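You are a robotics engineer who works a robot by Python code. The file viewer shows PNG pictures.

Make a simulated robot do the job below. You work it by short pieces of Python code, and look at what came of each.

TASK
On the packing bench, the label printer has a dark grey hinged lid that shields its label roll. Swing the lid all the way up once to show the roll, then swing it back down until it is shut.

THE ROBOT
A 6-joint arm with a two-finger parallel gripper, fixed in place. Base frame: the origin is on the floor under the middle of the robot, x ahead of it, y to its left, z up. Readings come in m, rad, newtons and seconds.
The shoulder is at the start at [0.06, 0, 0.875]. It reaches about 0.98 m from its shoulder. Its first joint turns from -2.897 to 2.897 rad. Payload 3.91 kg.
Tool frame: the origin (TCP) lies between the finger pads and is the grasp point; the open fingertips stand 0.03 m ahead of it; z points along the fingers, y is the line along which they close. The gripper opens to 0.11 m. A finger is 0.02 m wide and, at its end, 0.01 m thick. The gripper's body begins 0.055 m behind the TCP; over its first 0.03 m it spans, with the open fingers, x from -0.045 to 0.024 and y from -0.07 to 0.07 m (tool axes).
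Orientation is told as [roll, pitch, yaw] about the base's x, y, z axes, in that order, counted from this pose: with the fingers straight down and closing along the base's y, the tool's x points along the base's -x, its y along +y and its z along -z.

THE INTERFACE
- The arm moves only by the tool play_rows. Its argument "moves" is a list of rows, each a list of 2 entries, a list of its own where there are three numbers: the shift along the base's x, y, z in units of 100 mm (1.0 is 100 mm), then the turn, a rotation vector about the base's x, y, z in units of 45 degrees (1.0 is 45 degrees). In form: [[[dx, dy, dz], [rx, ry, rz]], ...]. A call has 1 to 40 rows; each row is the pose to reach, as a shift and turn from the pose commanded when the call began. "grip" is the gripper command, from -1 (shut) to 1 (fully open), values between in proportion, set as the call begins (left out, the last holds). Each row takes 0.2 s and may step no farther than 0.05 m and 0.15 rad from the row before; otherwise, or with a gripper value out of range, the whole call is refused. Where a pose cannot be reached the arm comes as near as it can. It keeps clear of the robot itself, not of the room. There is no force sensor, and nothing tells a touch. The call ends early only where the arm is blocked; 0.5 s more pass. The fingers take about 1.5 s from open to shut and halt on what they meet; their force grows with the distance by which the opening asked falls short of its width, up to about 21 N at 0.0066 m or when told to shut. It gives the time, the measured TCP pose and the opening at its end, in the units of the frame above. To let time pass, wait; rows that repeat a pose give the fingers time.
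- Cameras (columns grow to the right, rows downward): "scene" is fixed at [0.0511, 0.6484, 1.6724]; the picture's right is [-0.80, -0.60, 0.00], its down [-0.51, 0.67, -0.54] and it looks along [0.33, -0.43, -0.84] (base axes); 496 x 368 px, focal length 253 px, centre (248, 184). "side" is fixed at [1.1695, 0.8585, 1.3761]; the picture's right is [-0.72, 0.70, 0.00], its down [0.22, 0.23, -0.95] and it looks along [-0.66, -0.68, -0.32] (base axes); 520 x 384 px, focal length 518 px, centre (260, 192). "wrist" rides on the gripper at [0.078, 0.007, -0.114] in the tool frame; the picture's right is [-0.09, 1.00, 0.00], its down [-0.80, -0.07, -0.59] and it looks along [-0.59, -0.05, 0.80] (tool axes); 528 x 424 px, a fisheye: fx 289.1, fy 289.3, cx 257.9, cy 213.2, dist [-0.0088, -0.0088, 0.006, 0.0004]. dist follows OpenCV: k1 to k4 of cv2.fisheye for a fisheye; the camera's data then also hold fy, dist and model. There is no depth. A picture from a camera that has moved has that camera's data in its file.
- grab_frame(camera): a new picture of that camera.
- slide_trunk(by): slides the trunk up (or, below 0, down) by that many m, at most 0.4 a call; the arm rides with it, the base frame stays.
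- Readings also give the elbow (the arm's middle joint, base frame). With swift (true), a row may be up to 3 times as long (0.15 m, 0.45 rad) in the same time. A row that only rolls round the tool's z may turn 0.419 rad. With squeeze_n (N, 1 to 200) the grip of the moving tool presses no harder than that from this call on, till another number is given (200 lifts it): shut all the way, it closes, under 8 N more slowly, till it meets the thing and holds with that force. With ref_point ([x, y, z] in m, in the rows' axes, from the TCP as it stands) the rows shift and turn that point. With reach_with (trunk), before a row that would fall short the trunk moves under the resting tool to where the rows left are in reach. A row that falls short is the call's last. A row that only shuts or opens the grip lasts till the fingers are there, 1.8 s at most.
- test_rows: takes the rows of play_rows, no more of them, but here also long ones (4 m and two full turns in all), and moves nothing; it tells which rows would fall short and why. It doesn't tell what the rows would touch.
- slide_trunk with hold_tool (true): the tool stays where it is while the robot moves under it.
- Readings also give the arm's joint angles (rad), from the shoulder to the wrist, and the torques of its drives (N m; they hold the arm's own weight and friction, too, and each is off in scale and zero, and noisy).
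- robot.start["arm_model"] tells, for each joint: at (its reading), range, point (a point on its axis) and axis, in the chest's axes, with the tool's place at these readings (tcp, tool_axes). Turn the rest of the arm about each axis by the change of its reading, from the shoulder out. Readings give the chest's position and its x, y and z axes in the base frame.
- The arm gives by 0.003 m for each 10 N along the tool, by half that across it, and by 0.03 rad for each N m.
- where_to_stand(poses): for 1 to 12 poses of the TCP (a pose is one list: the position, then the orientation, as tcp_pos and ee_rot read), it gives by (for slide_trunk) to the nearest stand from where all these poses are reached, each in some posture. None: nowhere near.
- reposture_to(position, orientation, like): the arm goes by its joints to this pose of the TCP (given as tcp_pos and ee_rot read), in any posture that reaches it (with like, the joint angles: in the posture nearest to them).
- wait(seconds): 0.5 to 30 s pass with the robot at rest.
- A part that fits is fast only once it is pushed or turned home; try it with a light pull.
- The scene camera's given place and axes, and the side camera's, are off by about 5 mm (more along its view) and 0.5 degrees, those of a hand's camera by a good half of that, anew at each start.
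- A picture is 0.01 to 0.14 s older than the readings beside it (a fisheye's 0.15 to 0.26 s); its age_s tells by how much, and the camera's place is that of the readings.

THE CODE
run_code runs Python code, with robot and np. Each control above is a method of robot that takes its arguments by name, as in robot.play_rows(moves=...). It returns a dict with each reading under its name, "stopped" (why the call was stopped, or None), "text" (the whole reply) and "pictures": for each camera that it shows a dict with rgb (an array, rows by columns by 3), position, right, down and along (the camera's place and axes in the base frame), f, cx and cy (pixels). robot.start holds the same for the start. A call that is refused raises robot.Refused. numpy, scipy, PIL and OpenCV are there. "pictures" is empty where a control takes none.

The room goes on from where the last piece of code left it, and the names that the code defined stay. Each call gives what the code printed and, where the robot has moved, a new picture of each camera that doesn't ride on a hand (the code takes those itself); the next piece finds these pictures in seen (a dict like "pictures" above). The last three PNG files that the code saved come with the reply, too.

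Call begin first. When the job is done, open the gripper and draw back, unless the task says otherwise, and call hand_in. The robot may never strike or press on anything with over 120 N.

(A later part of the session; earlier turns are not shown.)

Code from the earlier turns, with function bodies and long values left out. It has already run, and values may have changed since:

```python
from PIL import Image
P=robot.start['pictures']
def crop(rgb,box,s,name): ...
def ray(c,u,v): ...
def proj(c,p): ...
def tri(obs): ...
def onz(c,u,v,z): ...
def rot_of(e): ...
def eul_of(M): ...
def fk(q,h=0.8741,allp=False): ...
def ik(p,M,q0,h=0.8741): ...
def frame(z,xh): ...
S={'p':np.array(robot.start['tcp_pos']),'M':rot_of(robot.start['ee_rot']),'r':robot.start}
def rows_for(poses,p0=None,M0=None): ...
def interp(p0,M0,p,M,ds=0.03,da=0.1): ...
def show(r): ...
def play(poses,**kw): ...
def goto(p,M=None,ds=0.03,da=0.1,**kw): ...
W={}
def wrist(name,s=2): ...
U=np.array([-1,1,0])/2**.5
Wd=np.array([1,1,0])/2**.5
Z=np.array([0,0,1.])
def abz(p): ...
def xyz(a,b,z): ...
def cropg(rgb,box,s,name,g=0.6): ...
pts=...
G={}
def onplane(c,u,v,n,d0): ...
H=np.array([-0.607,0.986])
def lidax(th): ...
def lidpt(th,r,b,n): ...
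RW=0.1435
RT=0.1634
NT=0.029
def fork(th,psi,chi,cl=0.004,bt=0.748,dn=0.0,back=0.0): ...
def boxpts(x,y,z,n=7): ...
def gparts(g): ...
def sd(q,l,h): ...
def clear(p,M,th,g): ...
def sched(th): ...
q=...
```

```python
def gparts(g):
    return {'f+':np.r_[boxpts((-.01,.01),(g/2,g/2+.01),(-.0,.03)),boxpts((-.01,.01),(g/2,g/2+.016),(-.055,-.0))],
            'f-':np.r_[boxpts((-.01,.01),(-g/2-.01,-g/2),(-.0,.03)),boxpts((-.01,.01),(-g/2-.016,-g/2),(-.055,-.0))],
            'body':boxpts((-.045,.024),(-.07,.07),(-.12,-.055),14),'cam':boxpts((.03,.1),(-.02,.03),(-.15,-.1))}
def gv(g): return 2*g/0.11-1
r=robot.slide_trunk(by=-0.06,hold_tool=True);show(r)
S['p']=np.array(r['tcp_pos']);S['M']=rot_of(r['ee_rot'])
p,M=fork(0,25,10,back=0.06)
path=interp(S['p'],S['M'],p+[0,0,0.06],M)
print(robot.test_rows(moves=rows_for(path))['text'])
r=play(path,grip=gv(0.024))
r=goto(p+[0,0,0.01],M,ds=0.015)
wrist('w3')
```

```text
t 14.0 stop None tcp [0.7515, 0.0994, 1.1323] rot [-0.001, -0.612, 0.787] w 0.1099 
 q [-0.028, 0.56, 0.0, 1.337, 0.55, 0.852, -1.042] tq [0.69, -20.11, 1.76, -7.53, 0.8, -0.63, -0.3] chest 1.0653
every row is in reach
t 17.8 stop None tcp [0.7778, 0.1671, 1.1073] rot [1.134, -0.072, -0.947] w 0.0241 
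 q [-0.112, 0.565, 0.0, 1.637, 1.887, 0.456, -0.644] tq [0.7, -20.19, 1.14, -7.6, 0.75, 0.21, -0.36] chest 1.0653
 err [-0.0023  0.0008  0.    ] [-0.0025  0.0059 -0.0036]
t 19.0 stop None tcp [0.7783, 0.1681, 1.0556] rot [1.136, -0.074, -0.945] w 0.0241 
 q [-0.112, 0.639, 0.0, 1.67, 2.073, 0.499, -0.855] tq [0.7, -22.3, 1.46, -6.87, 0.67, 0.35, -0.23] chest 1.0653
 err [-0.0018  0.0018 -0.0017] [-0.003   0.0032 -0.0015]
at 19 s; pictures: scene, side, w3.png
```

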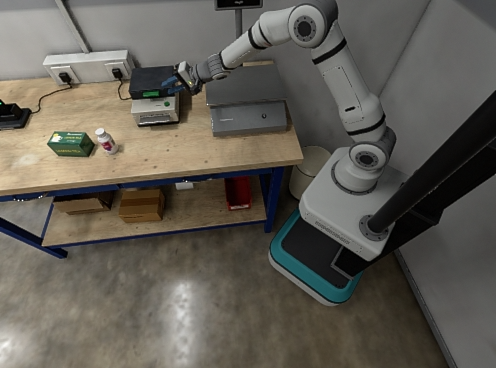

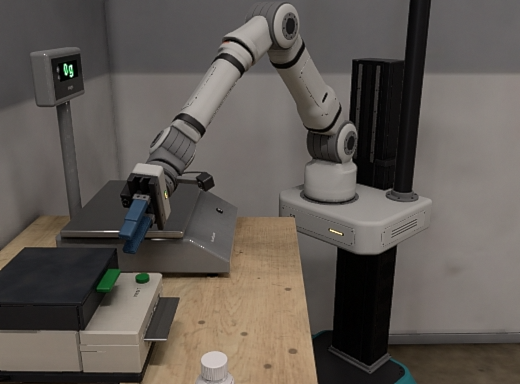

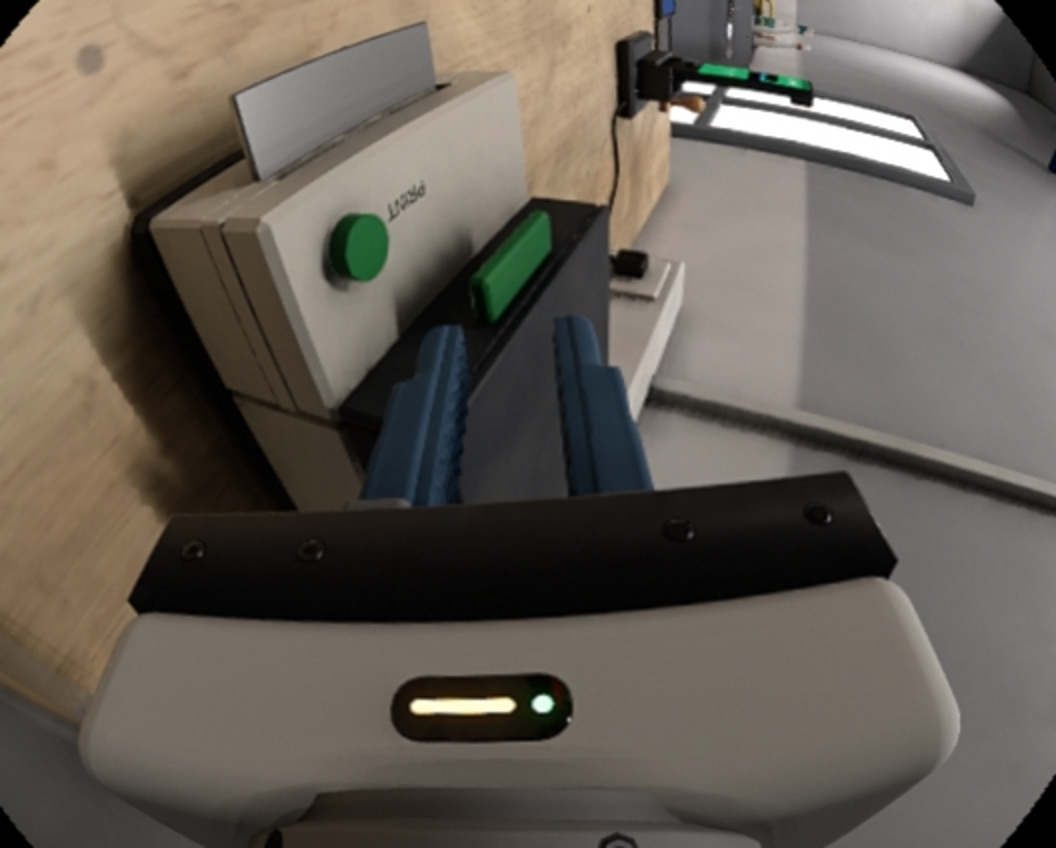

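```python
from PIL import ImageDraw
import itertools
def boxedges(f,l,h):
    E=[]
    for ax in range(3):
        o=[i for i in range(3) if i!=ax]
        for s1,s2 in itertools.product((l,h),(l,h)):
            a=np.zeros(3);a[o[0]]=s1[o[0]];a[o[1]]=s2[o[1]];b=a.copy();a[ax]=l[ax];b[ax]=h[ax]
            E.append([f(*(a+(b-a)*t)) for t in np.linspace(0,1,8)])
    return E
def overlay(c,th,box,s,name,r=None,g=0.7,fing=True):
    r=S['r'] if r is None else r
    im=Image.fromarray((255*(c['rgb']/255.)**g).astype(np.uint8)).crop(box);im=im.resize((int(im.width*s),int(im.height*s)),Image.BICUBIC);d=ImageDraw.Draw(im)
    L=[]
    L+=[(e,'red') for e in boxedges(lambda a,b,n:lidpt(th,a,b,n),(0,.675,0),(RW,.8425,.043))]
    L+=[(e,'yellow') for e in boxedges(lambda a,b,n:lidpt(th,a,b,n),(RW,.729,NT-.003),(RT,.789,NT+.003))]
    L+=[(e,'magenta') for e in boxedges(xyz,(-.607,.675,.92),(-.3945,.8425,.984))]
    if fing:
        p=np.array(r['tcp_pos']);M=rot_of(r['ee_rot']);gw=r['grip_width']
        for sg in(1,-1): L+=[(e,'cyan') for e in boxedges(lambda x,y,z:p+M@np.array([x,sg*y,z]),(-.01,gw/2,0),(.01,gw/2+.01,.03))]
    for e,col in L:
        d.line([tuple((proj(c,x)+.5-np.array(box[:2]))*s) for x in e],fill=col,width=1)
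    im.save(name)
overlay(W['w3'],0,(60,10,340,260),4,'a.png')
overlay(seen['side'],0,(0,190,200,384),5,'b.png')
```

```text
at 19 s; pictures: a.png, b.png
```

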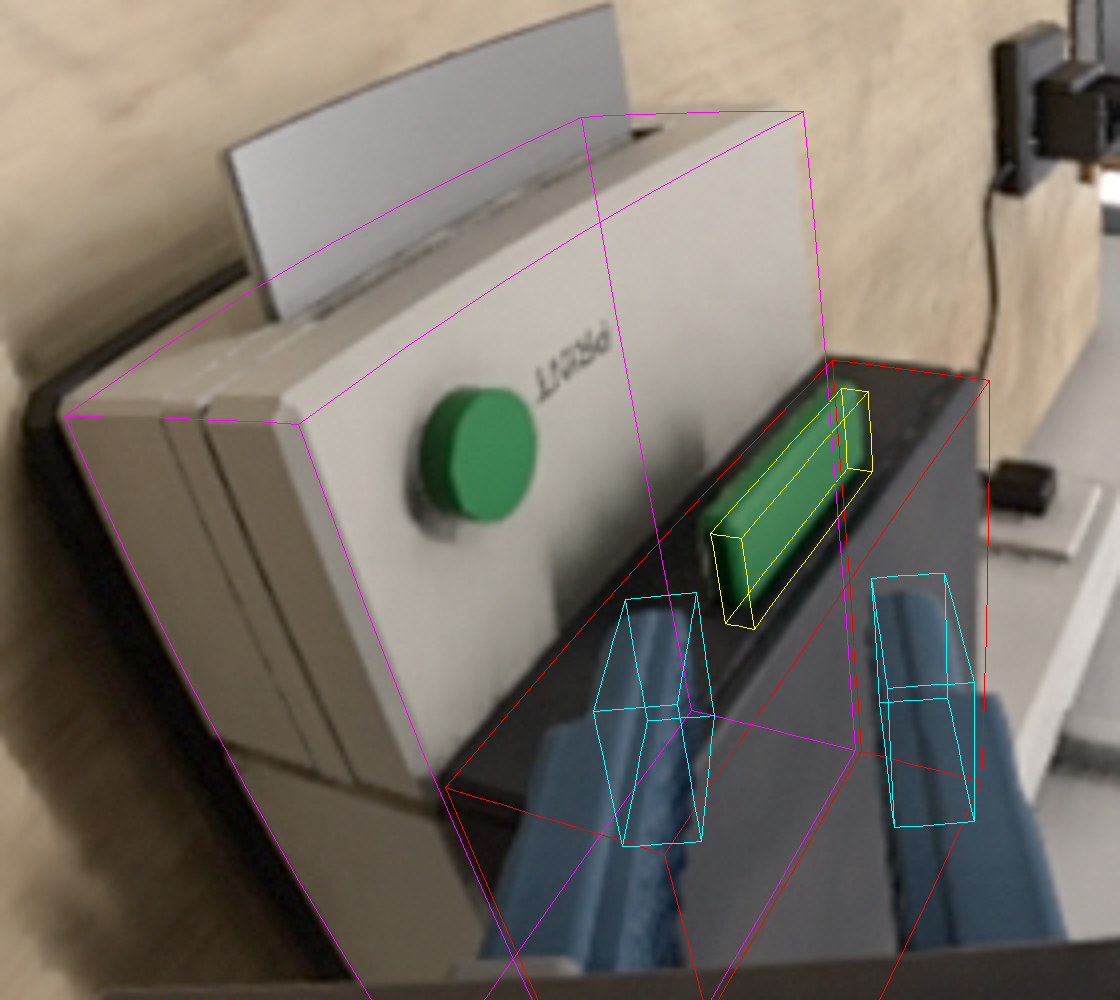

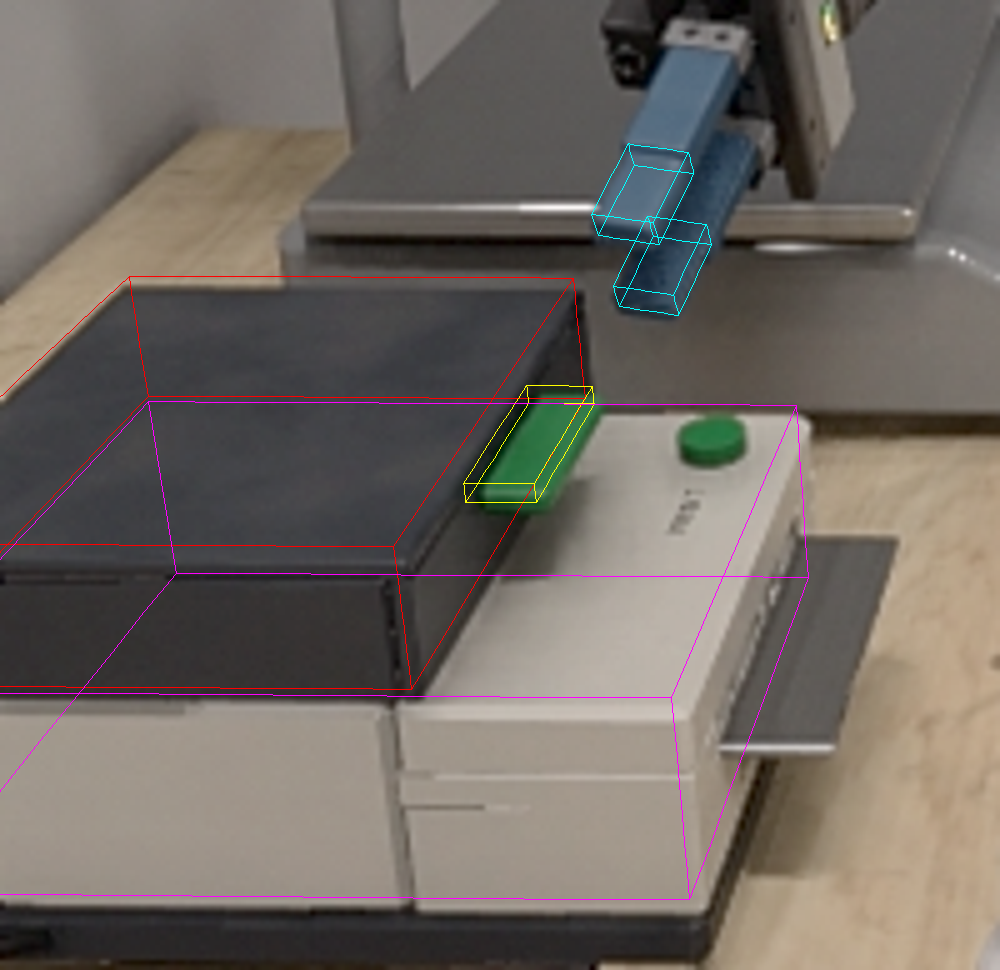

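```python
H=np.array([-0.6055,0.985])
p,M=fork(0,25,10,back=0.026,dn=0.001)
r=goto(p,M,ds=0.008)
print(clear(np.array(r['tcp_pos']),rot_of(r['ee_rot']),0,0.024))
def look(th,nm,sbox=(0,190,200,384),wbox=(100,40,400,280),ss=5):
    c=wrist(nm);overlay(c,th,wbox,4,'a.png')
    c=robot.grab_frame(camera='side')['pictures']['side'];W[nm+'s']=c;W[nm+'r']=S['r'];overlay(c,th,sbox,ss,'b.png')
    c=robot.grab_frame(camera='scene')['pictures']['scene'];W[nm+'c']=c;cropg(c['rgb'],(100,10,280,140),6,'c.png',0.8)
    import os;os.remove(nm+'.png')
look(0,'w4')
```

```text
t 20.3 stop None tcp [0.8023, 0.1868, 1.0312] rot [1.136, -0.074, -0.945] w 0.0241 
 q [-0.14, 0.726, 0.0, 1.58, 2.107, 0.48, -0.871] tq [0.74, -22.92, 1.64, -7.03, 0.78, 0.3, -0.2] chest 1.0653
 err [-0.0024  0.0021 -0.0019] [-0.003   0.0032 -0.0015]
{'f+': {'lid': 12, 'tab': 13}, 'f-': {'base': 13, 'btn': 5, 'lid': 12, 'tab': 9}, 'body': {'scale': 14}, 'cam': {}}
at 20 s; pictures: scene, side, a.png, b.png, c.png
```

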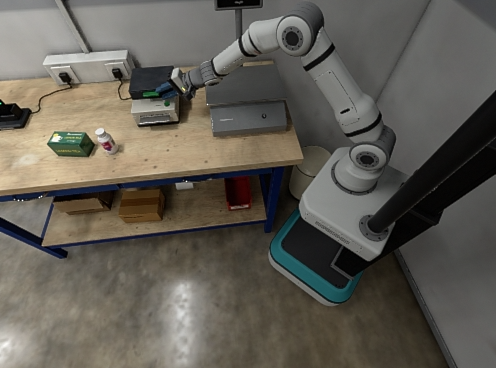

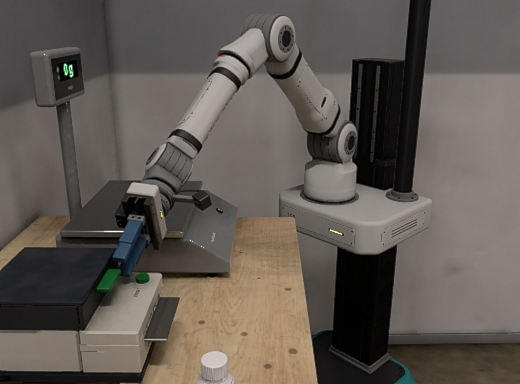

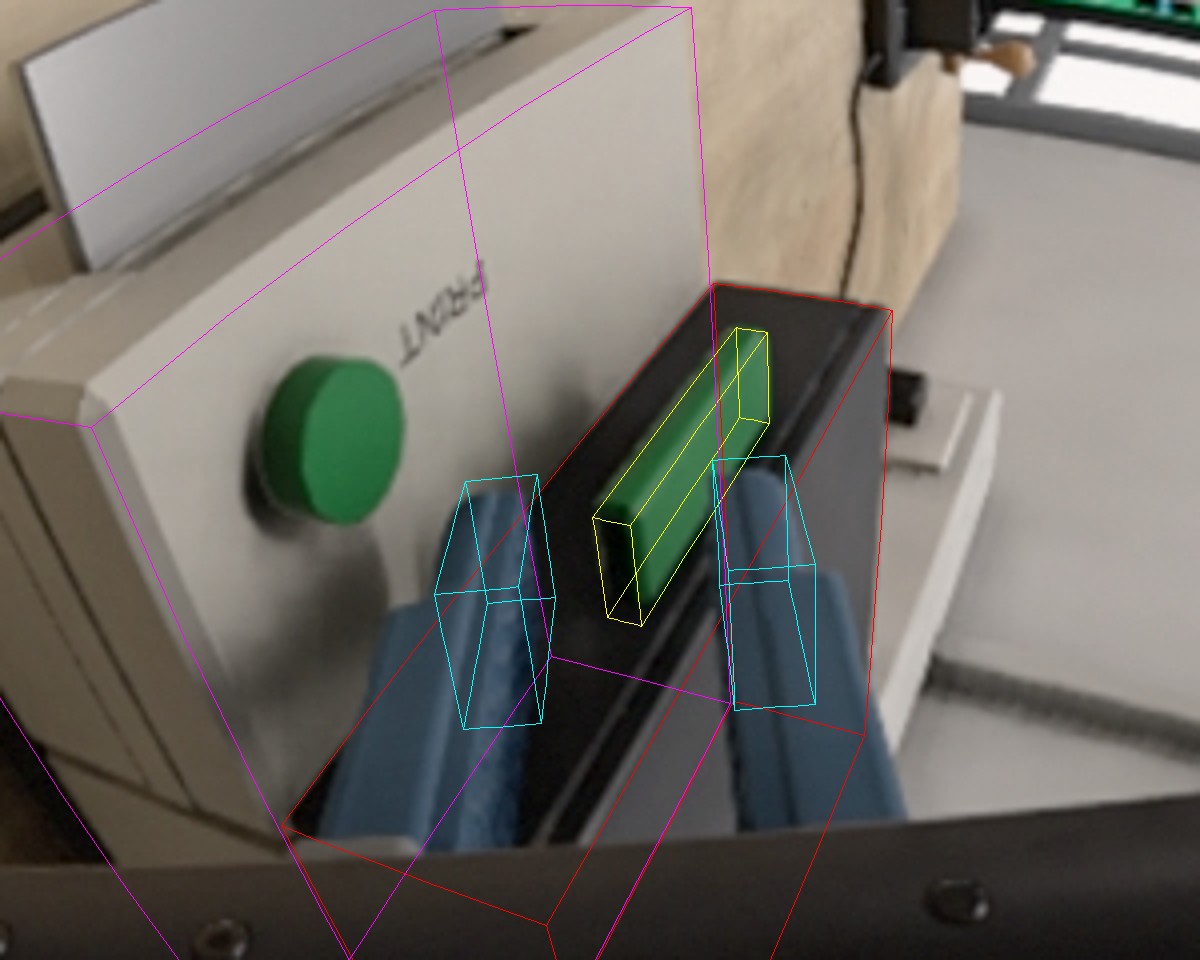

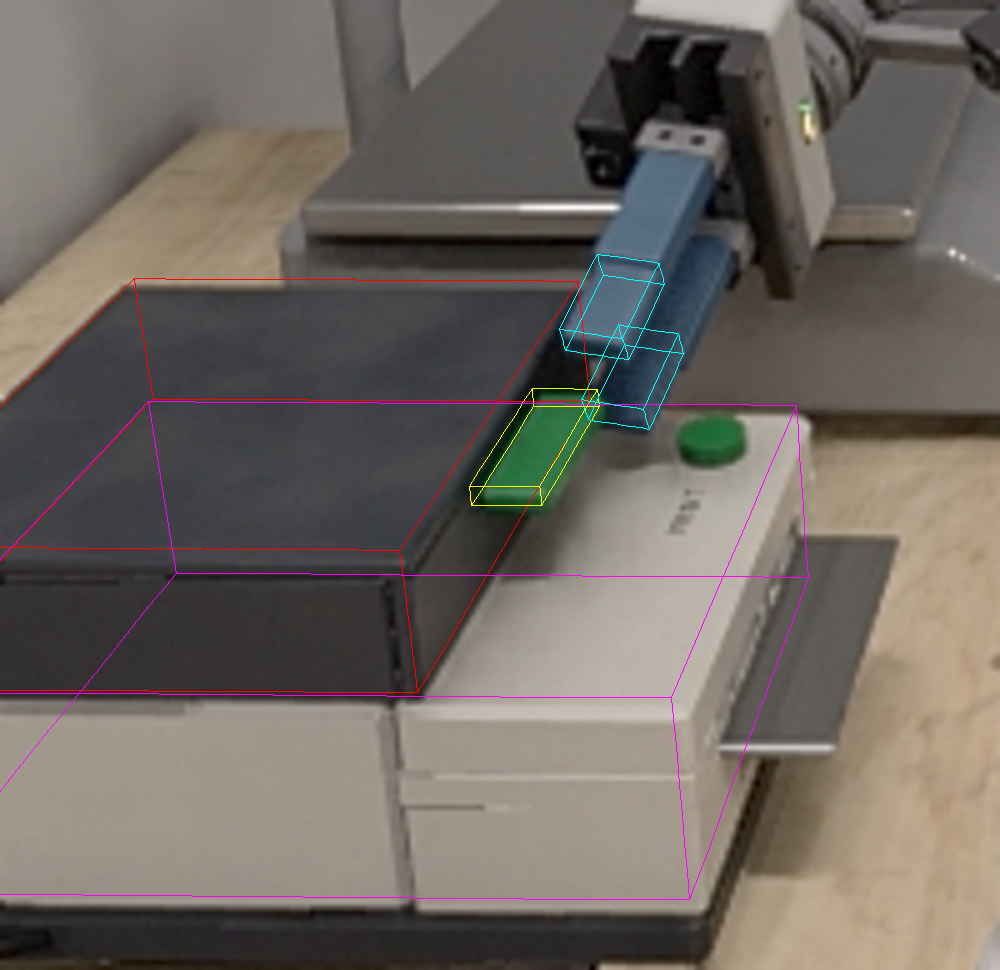

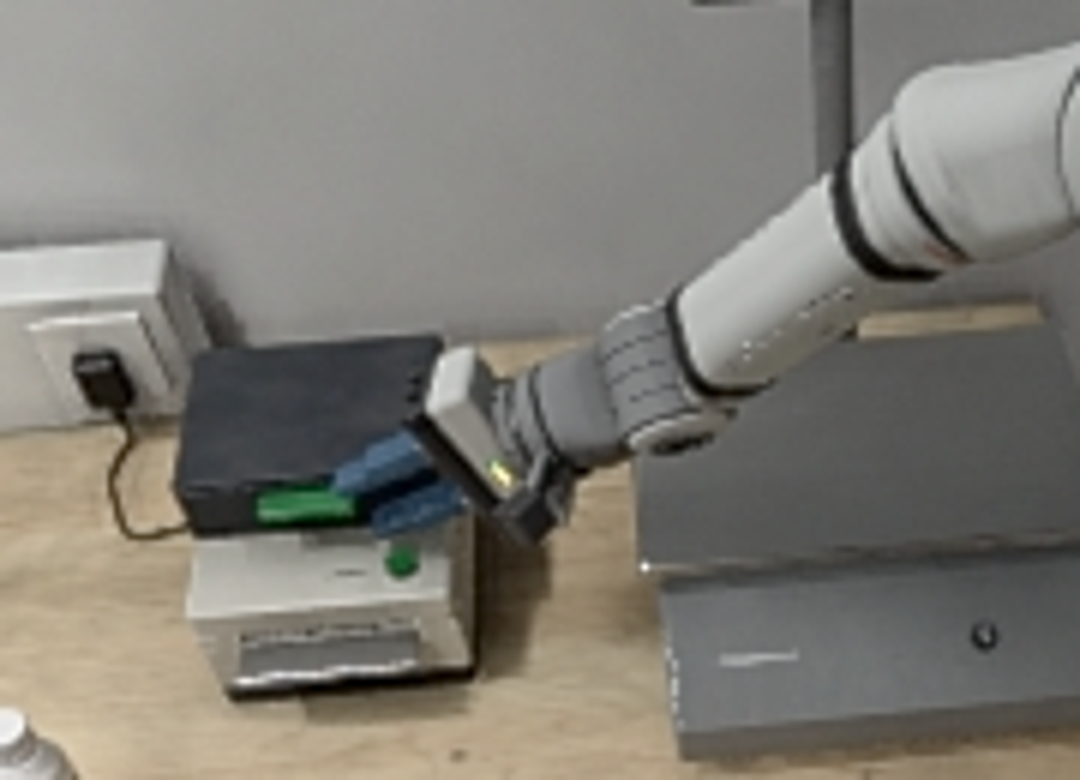

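```python
p,M=fork(0,24,10,cl=0.003,bt=0.75,dn=0.004)
r=goto(p,M,ds=0.005)
print(clear(np.array(r['tcp_pos']),rot_of(r['ee_rot']),0,0.024))
look(0,'w5')
```

```text
t 22.0 stop None tcp [0.8264, 0.2018, 1.0246] rot [1.152, -0.073, -0.945] w 0.0241 
 q [-0.157, 0.791, 0.0, 1.482, 2.1, 0.463, -0.843] tq [1.13, -24.13, 1.39, -7.43, 0.7, 0.42, -0.2] chest 1.0653
 err [ 0.0001  0.0033 -0.    ] [-0.0051  0.0032 -0.0003]
{'f+': {'lid': 5, 'tab': 6}, 'f-': {'base': 7, 'btn': 5, 'lid': 5, 'tab': 1}, 'body': {'base': 19, 'scale': 25, 'lid': 11}, 'cam': {}}
at 22 s; pictures: scene, side, a.png, b.png, c.png
```

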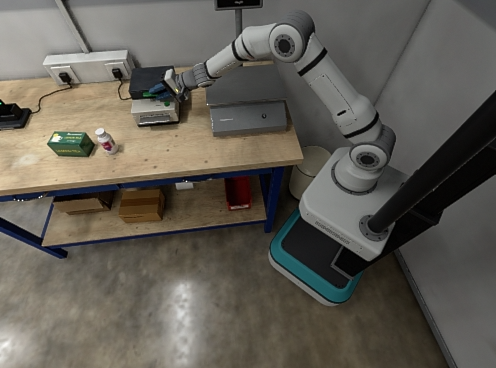

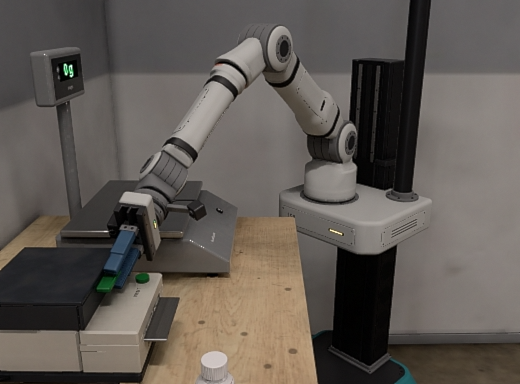

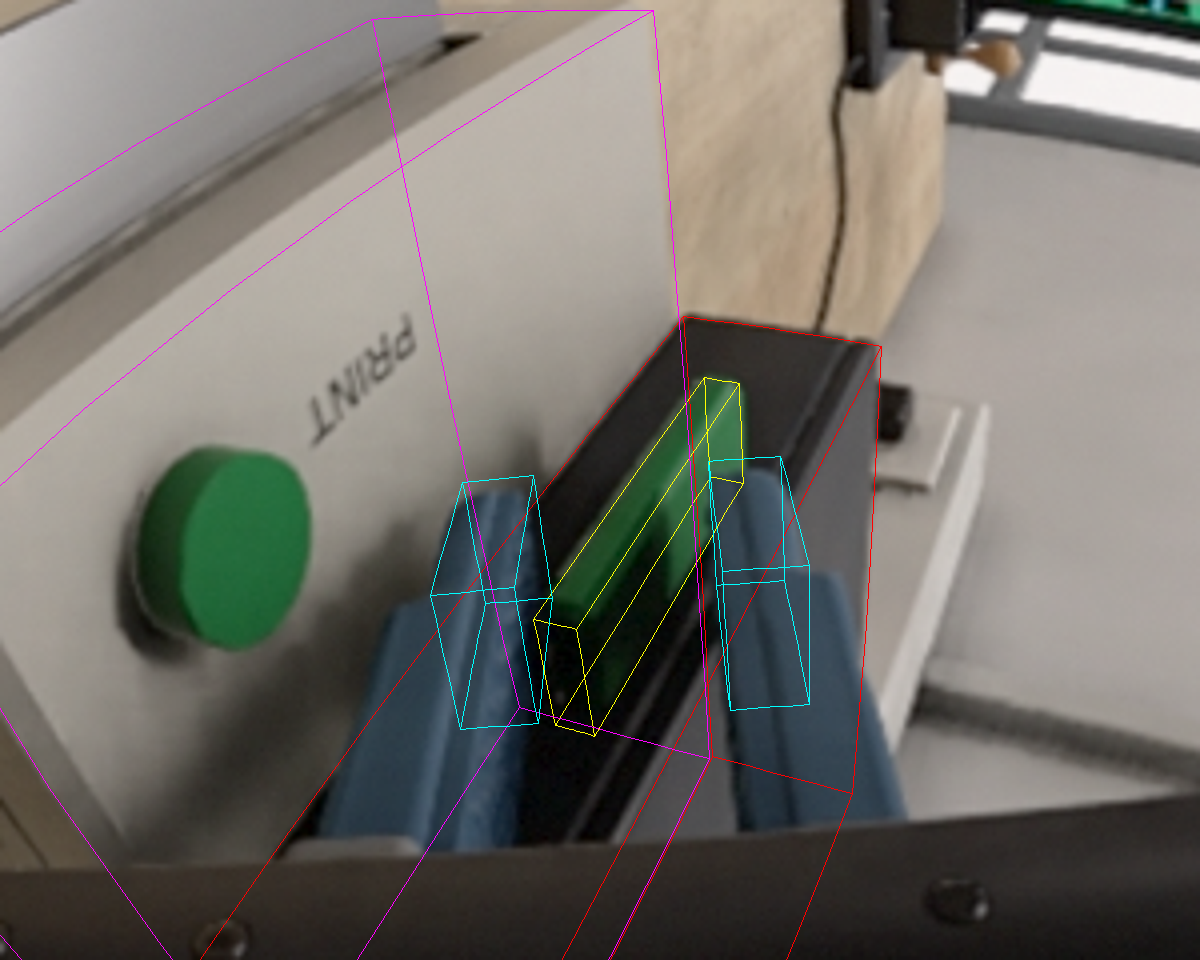

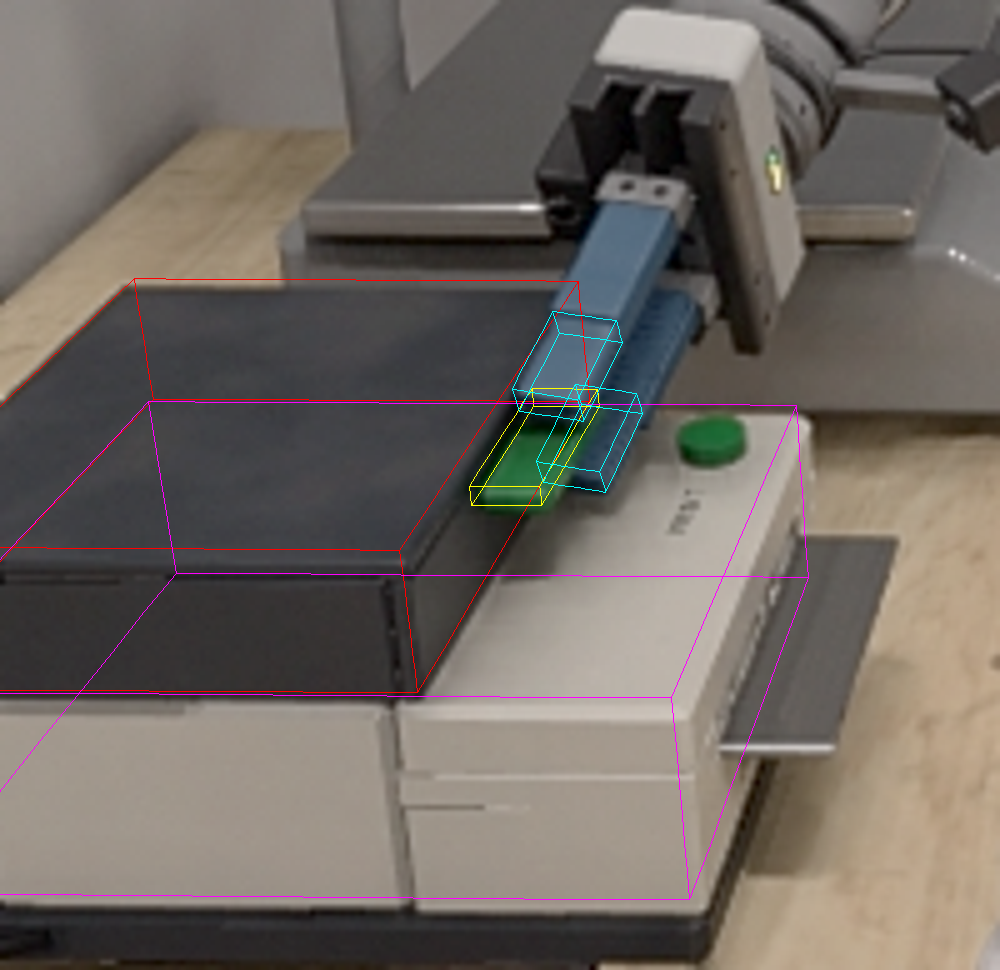

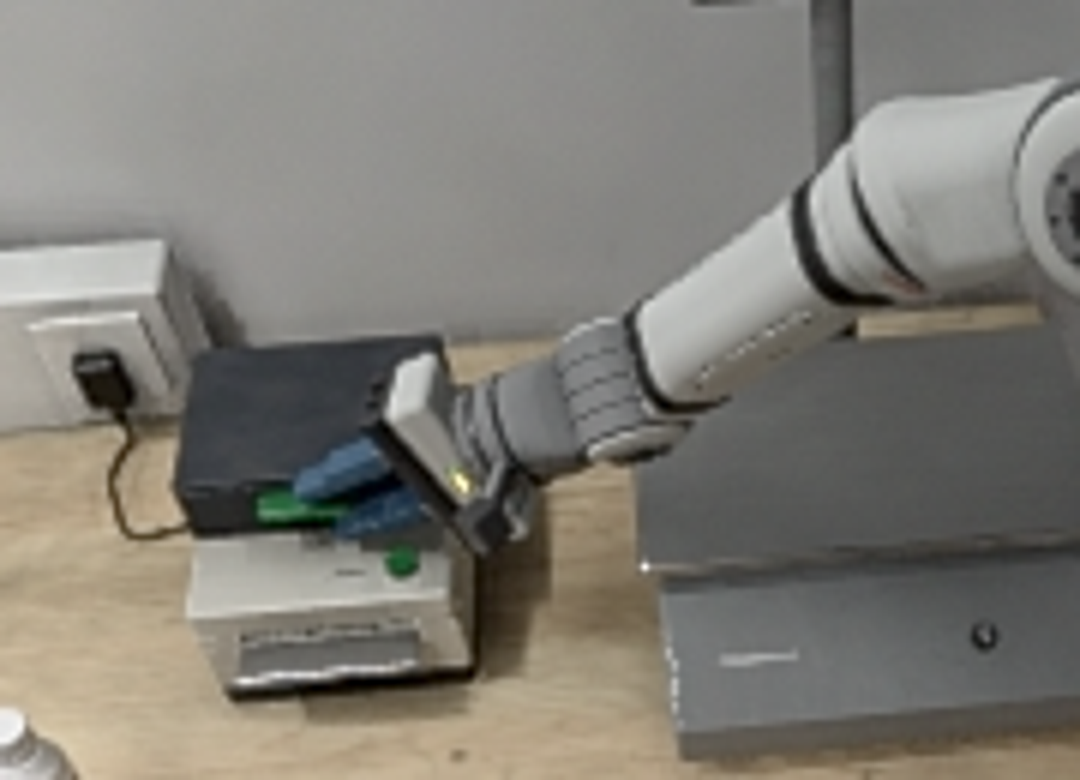

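```python
def sched(th): return np.interp(th,[0,50,110,125],[24,0,-35,-42]),np.interp(th,[0,50,110,125],[10,10,4,0])
CL=0.003
def pose(th,dn=None):
    if dn is None: dn=np.interp(th,[0,20],[0.004,0.0])
    return fork(th,*sched(th),cl=CL,bt=0.75,dn=dn)
def arc(t0,t1,step=1.5,**kw):
    n=int(np.ceil(abs(t1-t0)/step));return play([pose(t) for t in np.linspace(t0,t1,n+1)[1:]],**kw)
r=arc(0,10,1)
look(9.5,'w6',sbox=(0,170,200,384))
```

```text
t 24.4 stop None tcp [0.8302, 0.1932, 1.0489] rot [1.209, 0.113, -0.95] w 0.0246 
 q [-0.12, 0.787, 0.0, 1.45, 1.993, 0.559, -0.576] tq [0.47, -23.66, 1.1, -8.16, 0.88, 0.35, -0.34] chest 1.0653
 err [-0.0017  0.0016 -0.0001] [-0.0032  0.001   0.0015]
at 24 s; pictures: scene, side, a.png, b.png, c.png
```

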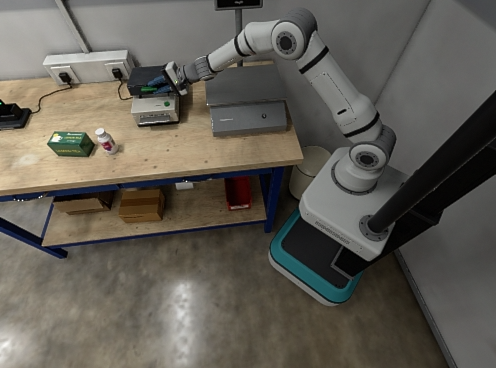

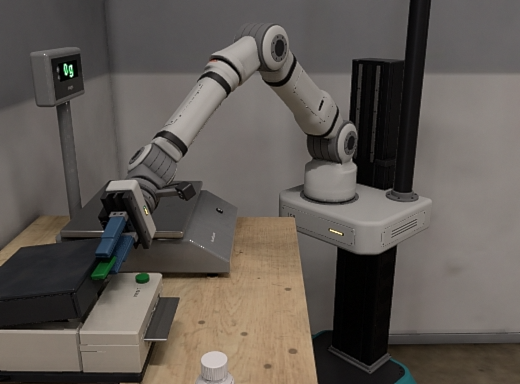

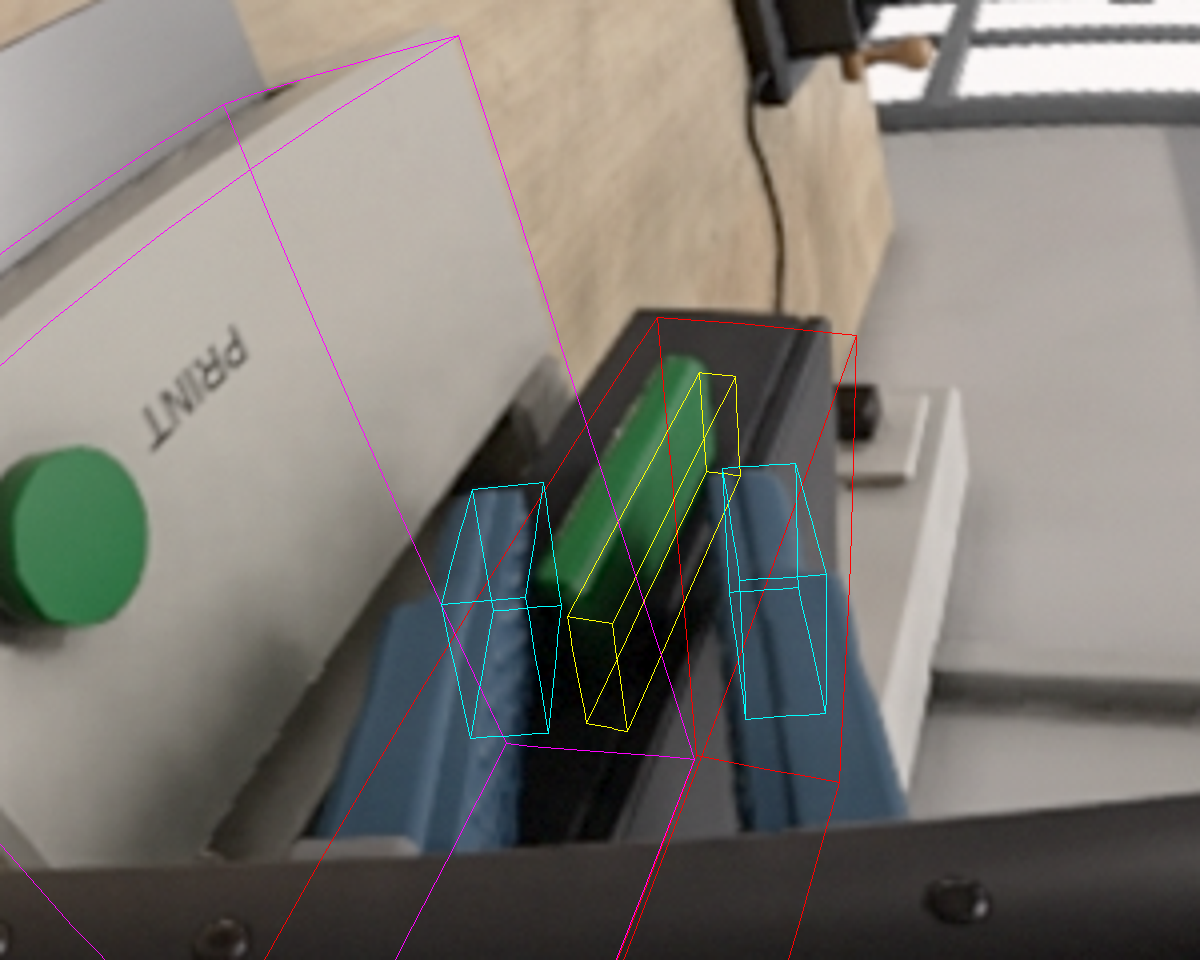

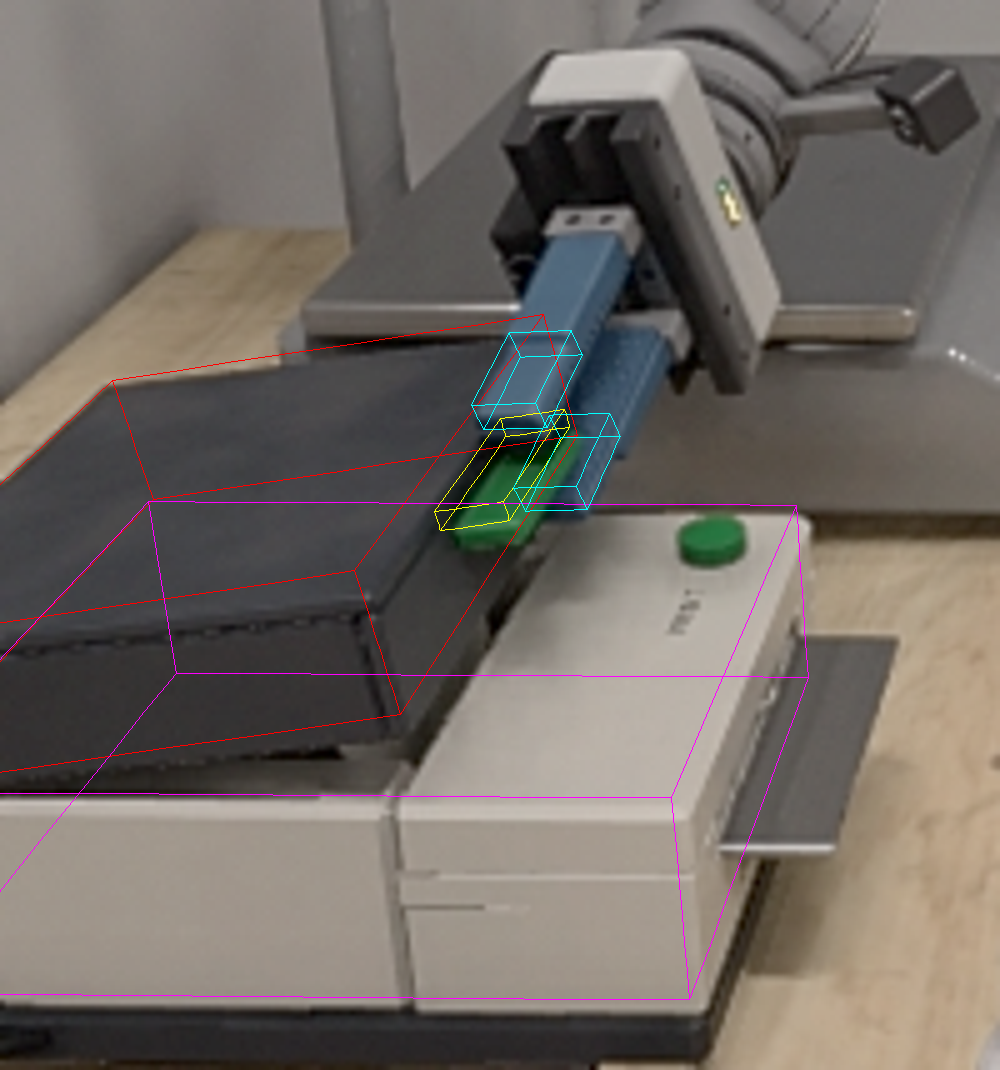

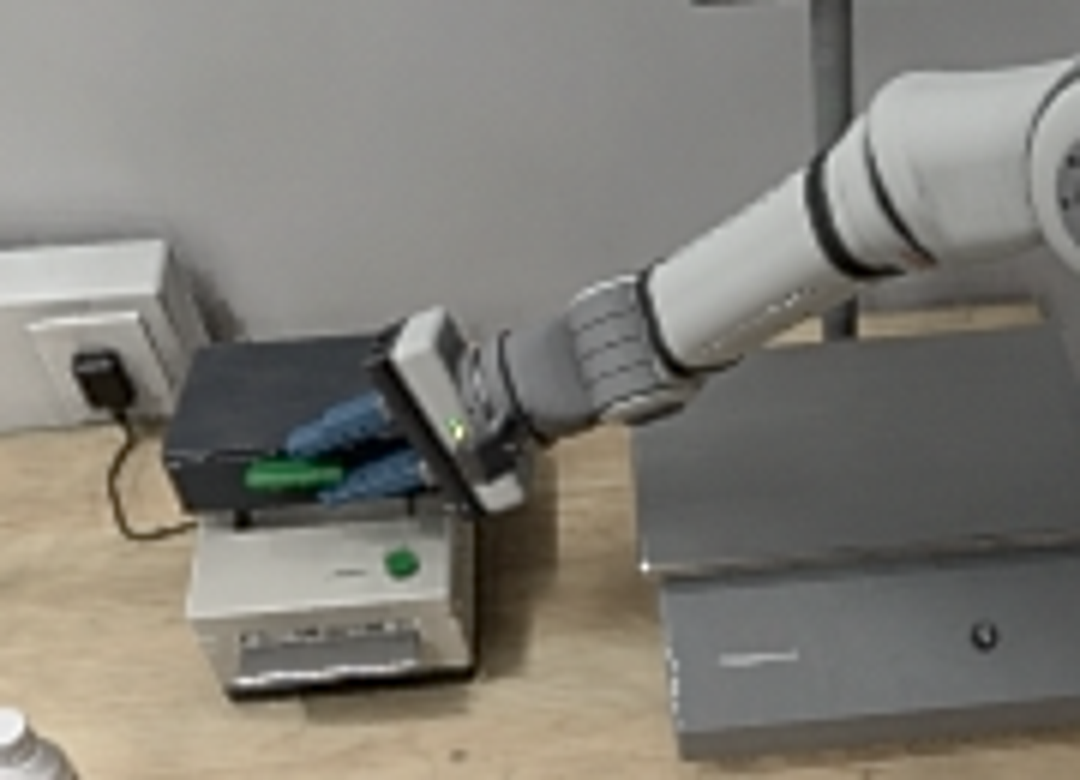

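```python
CL=0.006
r=arc(10,20,1)
look(17,'w7',sbox=(0,170,200,384))
cropg(W['w7s']['rgb'],(0,200,150,350),7,'c.png',0.55)
```

```text
t 26.8 stop None tcp [0.8366, 0.1863, 1.071] rot [1.262, 0.3, -0.961] w 0.0246 
 q [-0.094, 0.785, 0.0, 1.421, 1.97, 0.637, -0.37] tq [0.68, -25.06, 1.36, -7.55, 0.87, 0.46, -0.25] chest 1.0653
 err [-0.0015  0.0019 -0.0015] [-0.0011  0.0002  0.0017]
at 27 s; pictures: scene, side, a.png, b.png, c.png
```

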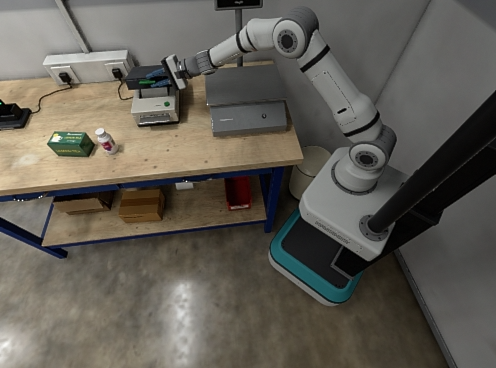

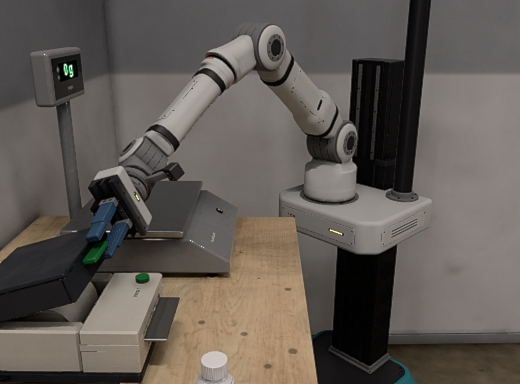

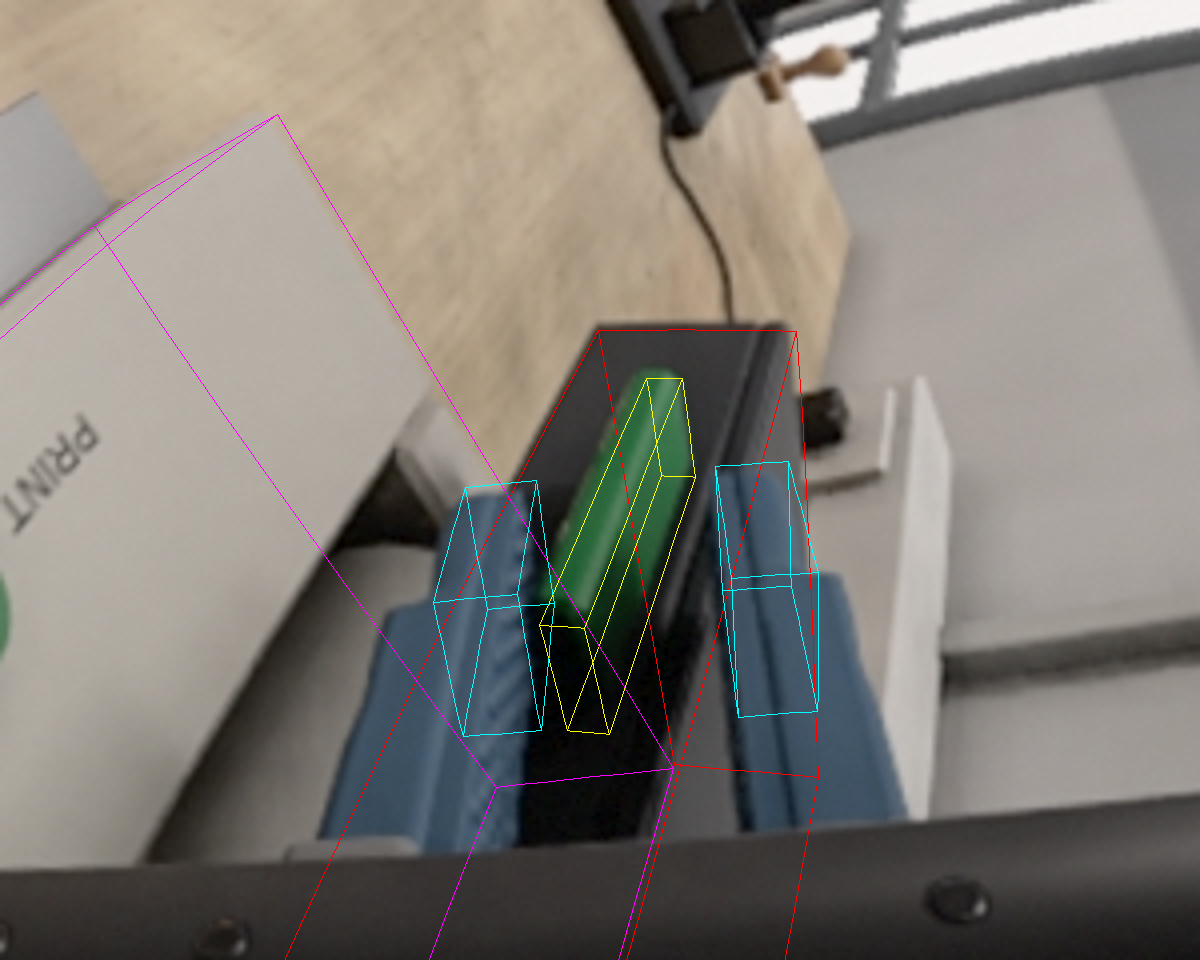

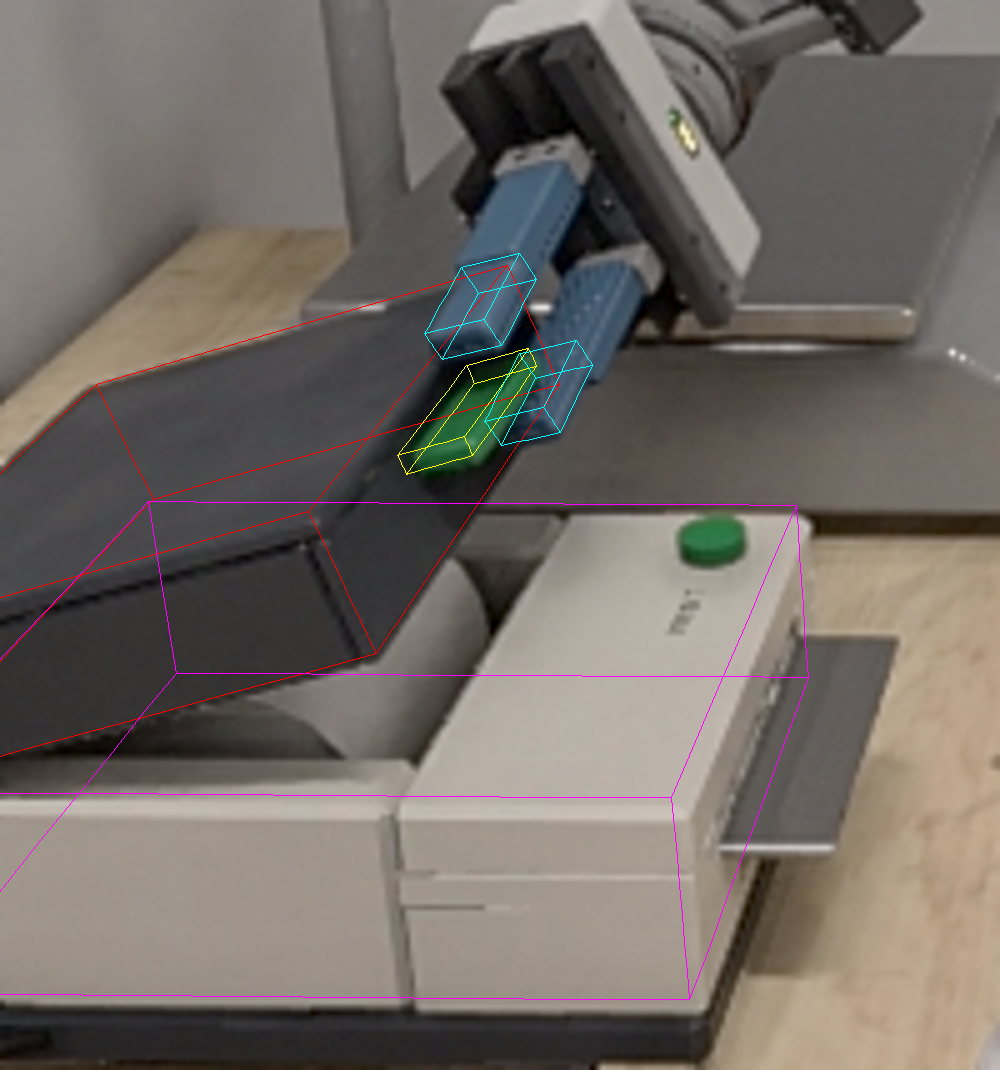

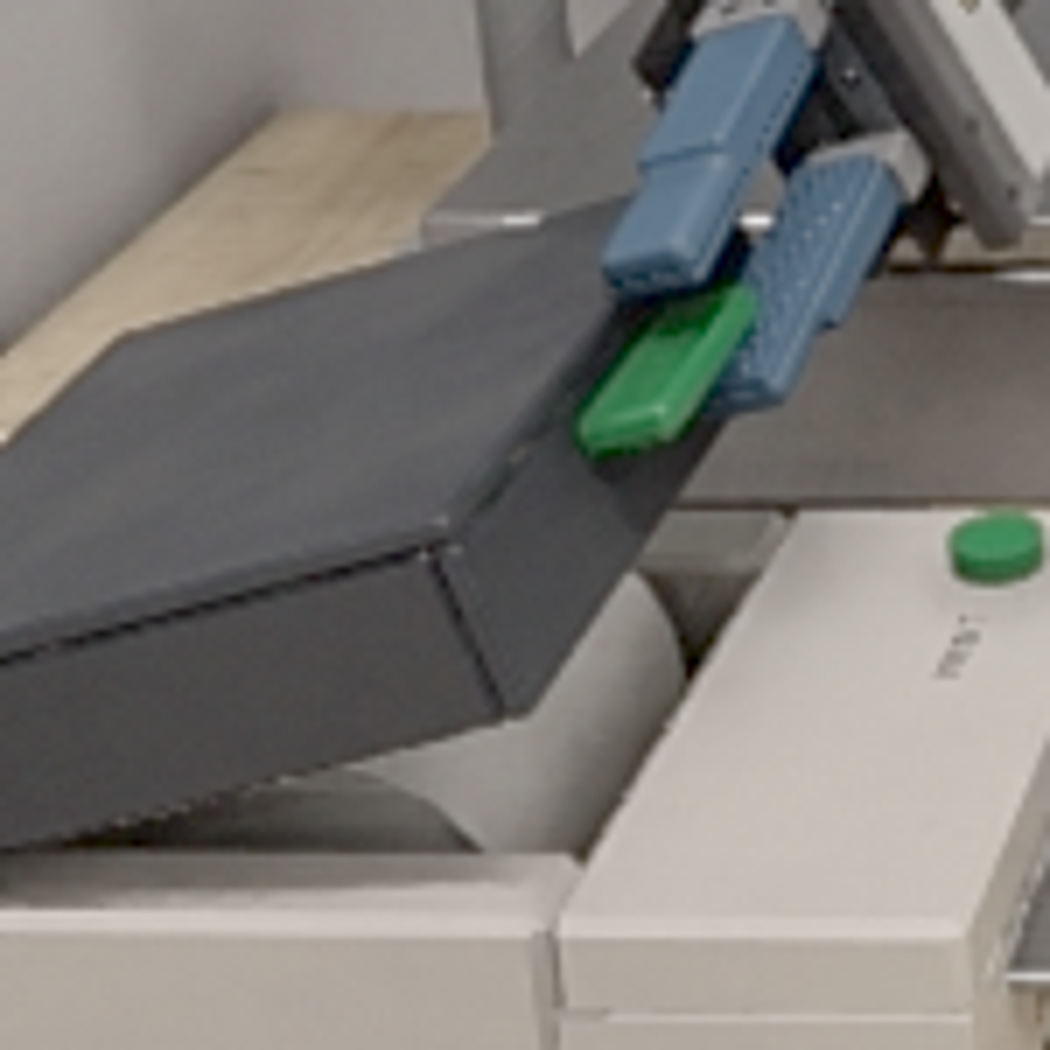

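```python
CL=0.005
r=arc(20,42,1.5)
look(38.5,'w8',sbox=(0,150,200,370))
```

```text
t 30.2 stop None tcp [0.8667, 0.156, 1.1163] rot [1.347, 0.713, -1.016] w 0.0245 
 q [-0.038, 0.815, 0.0, 1.304, 1.977, 0.724, 0.073] tq [1.12, -24.5, 1.25, -8.44, 0.97, 0.17, -0.23] chest 1.0653
 err [-0.0005  0.0018 -0.0006] [0.0024 0.0056 0.0025]
at 30 s; pictures: scene, side, a.png, b.png, c.png
```

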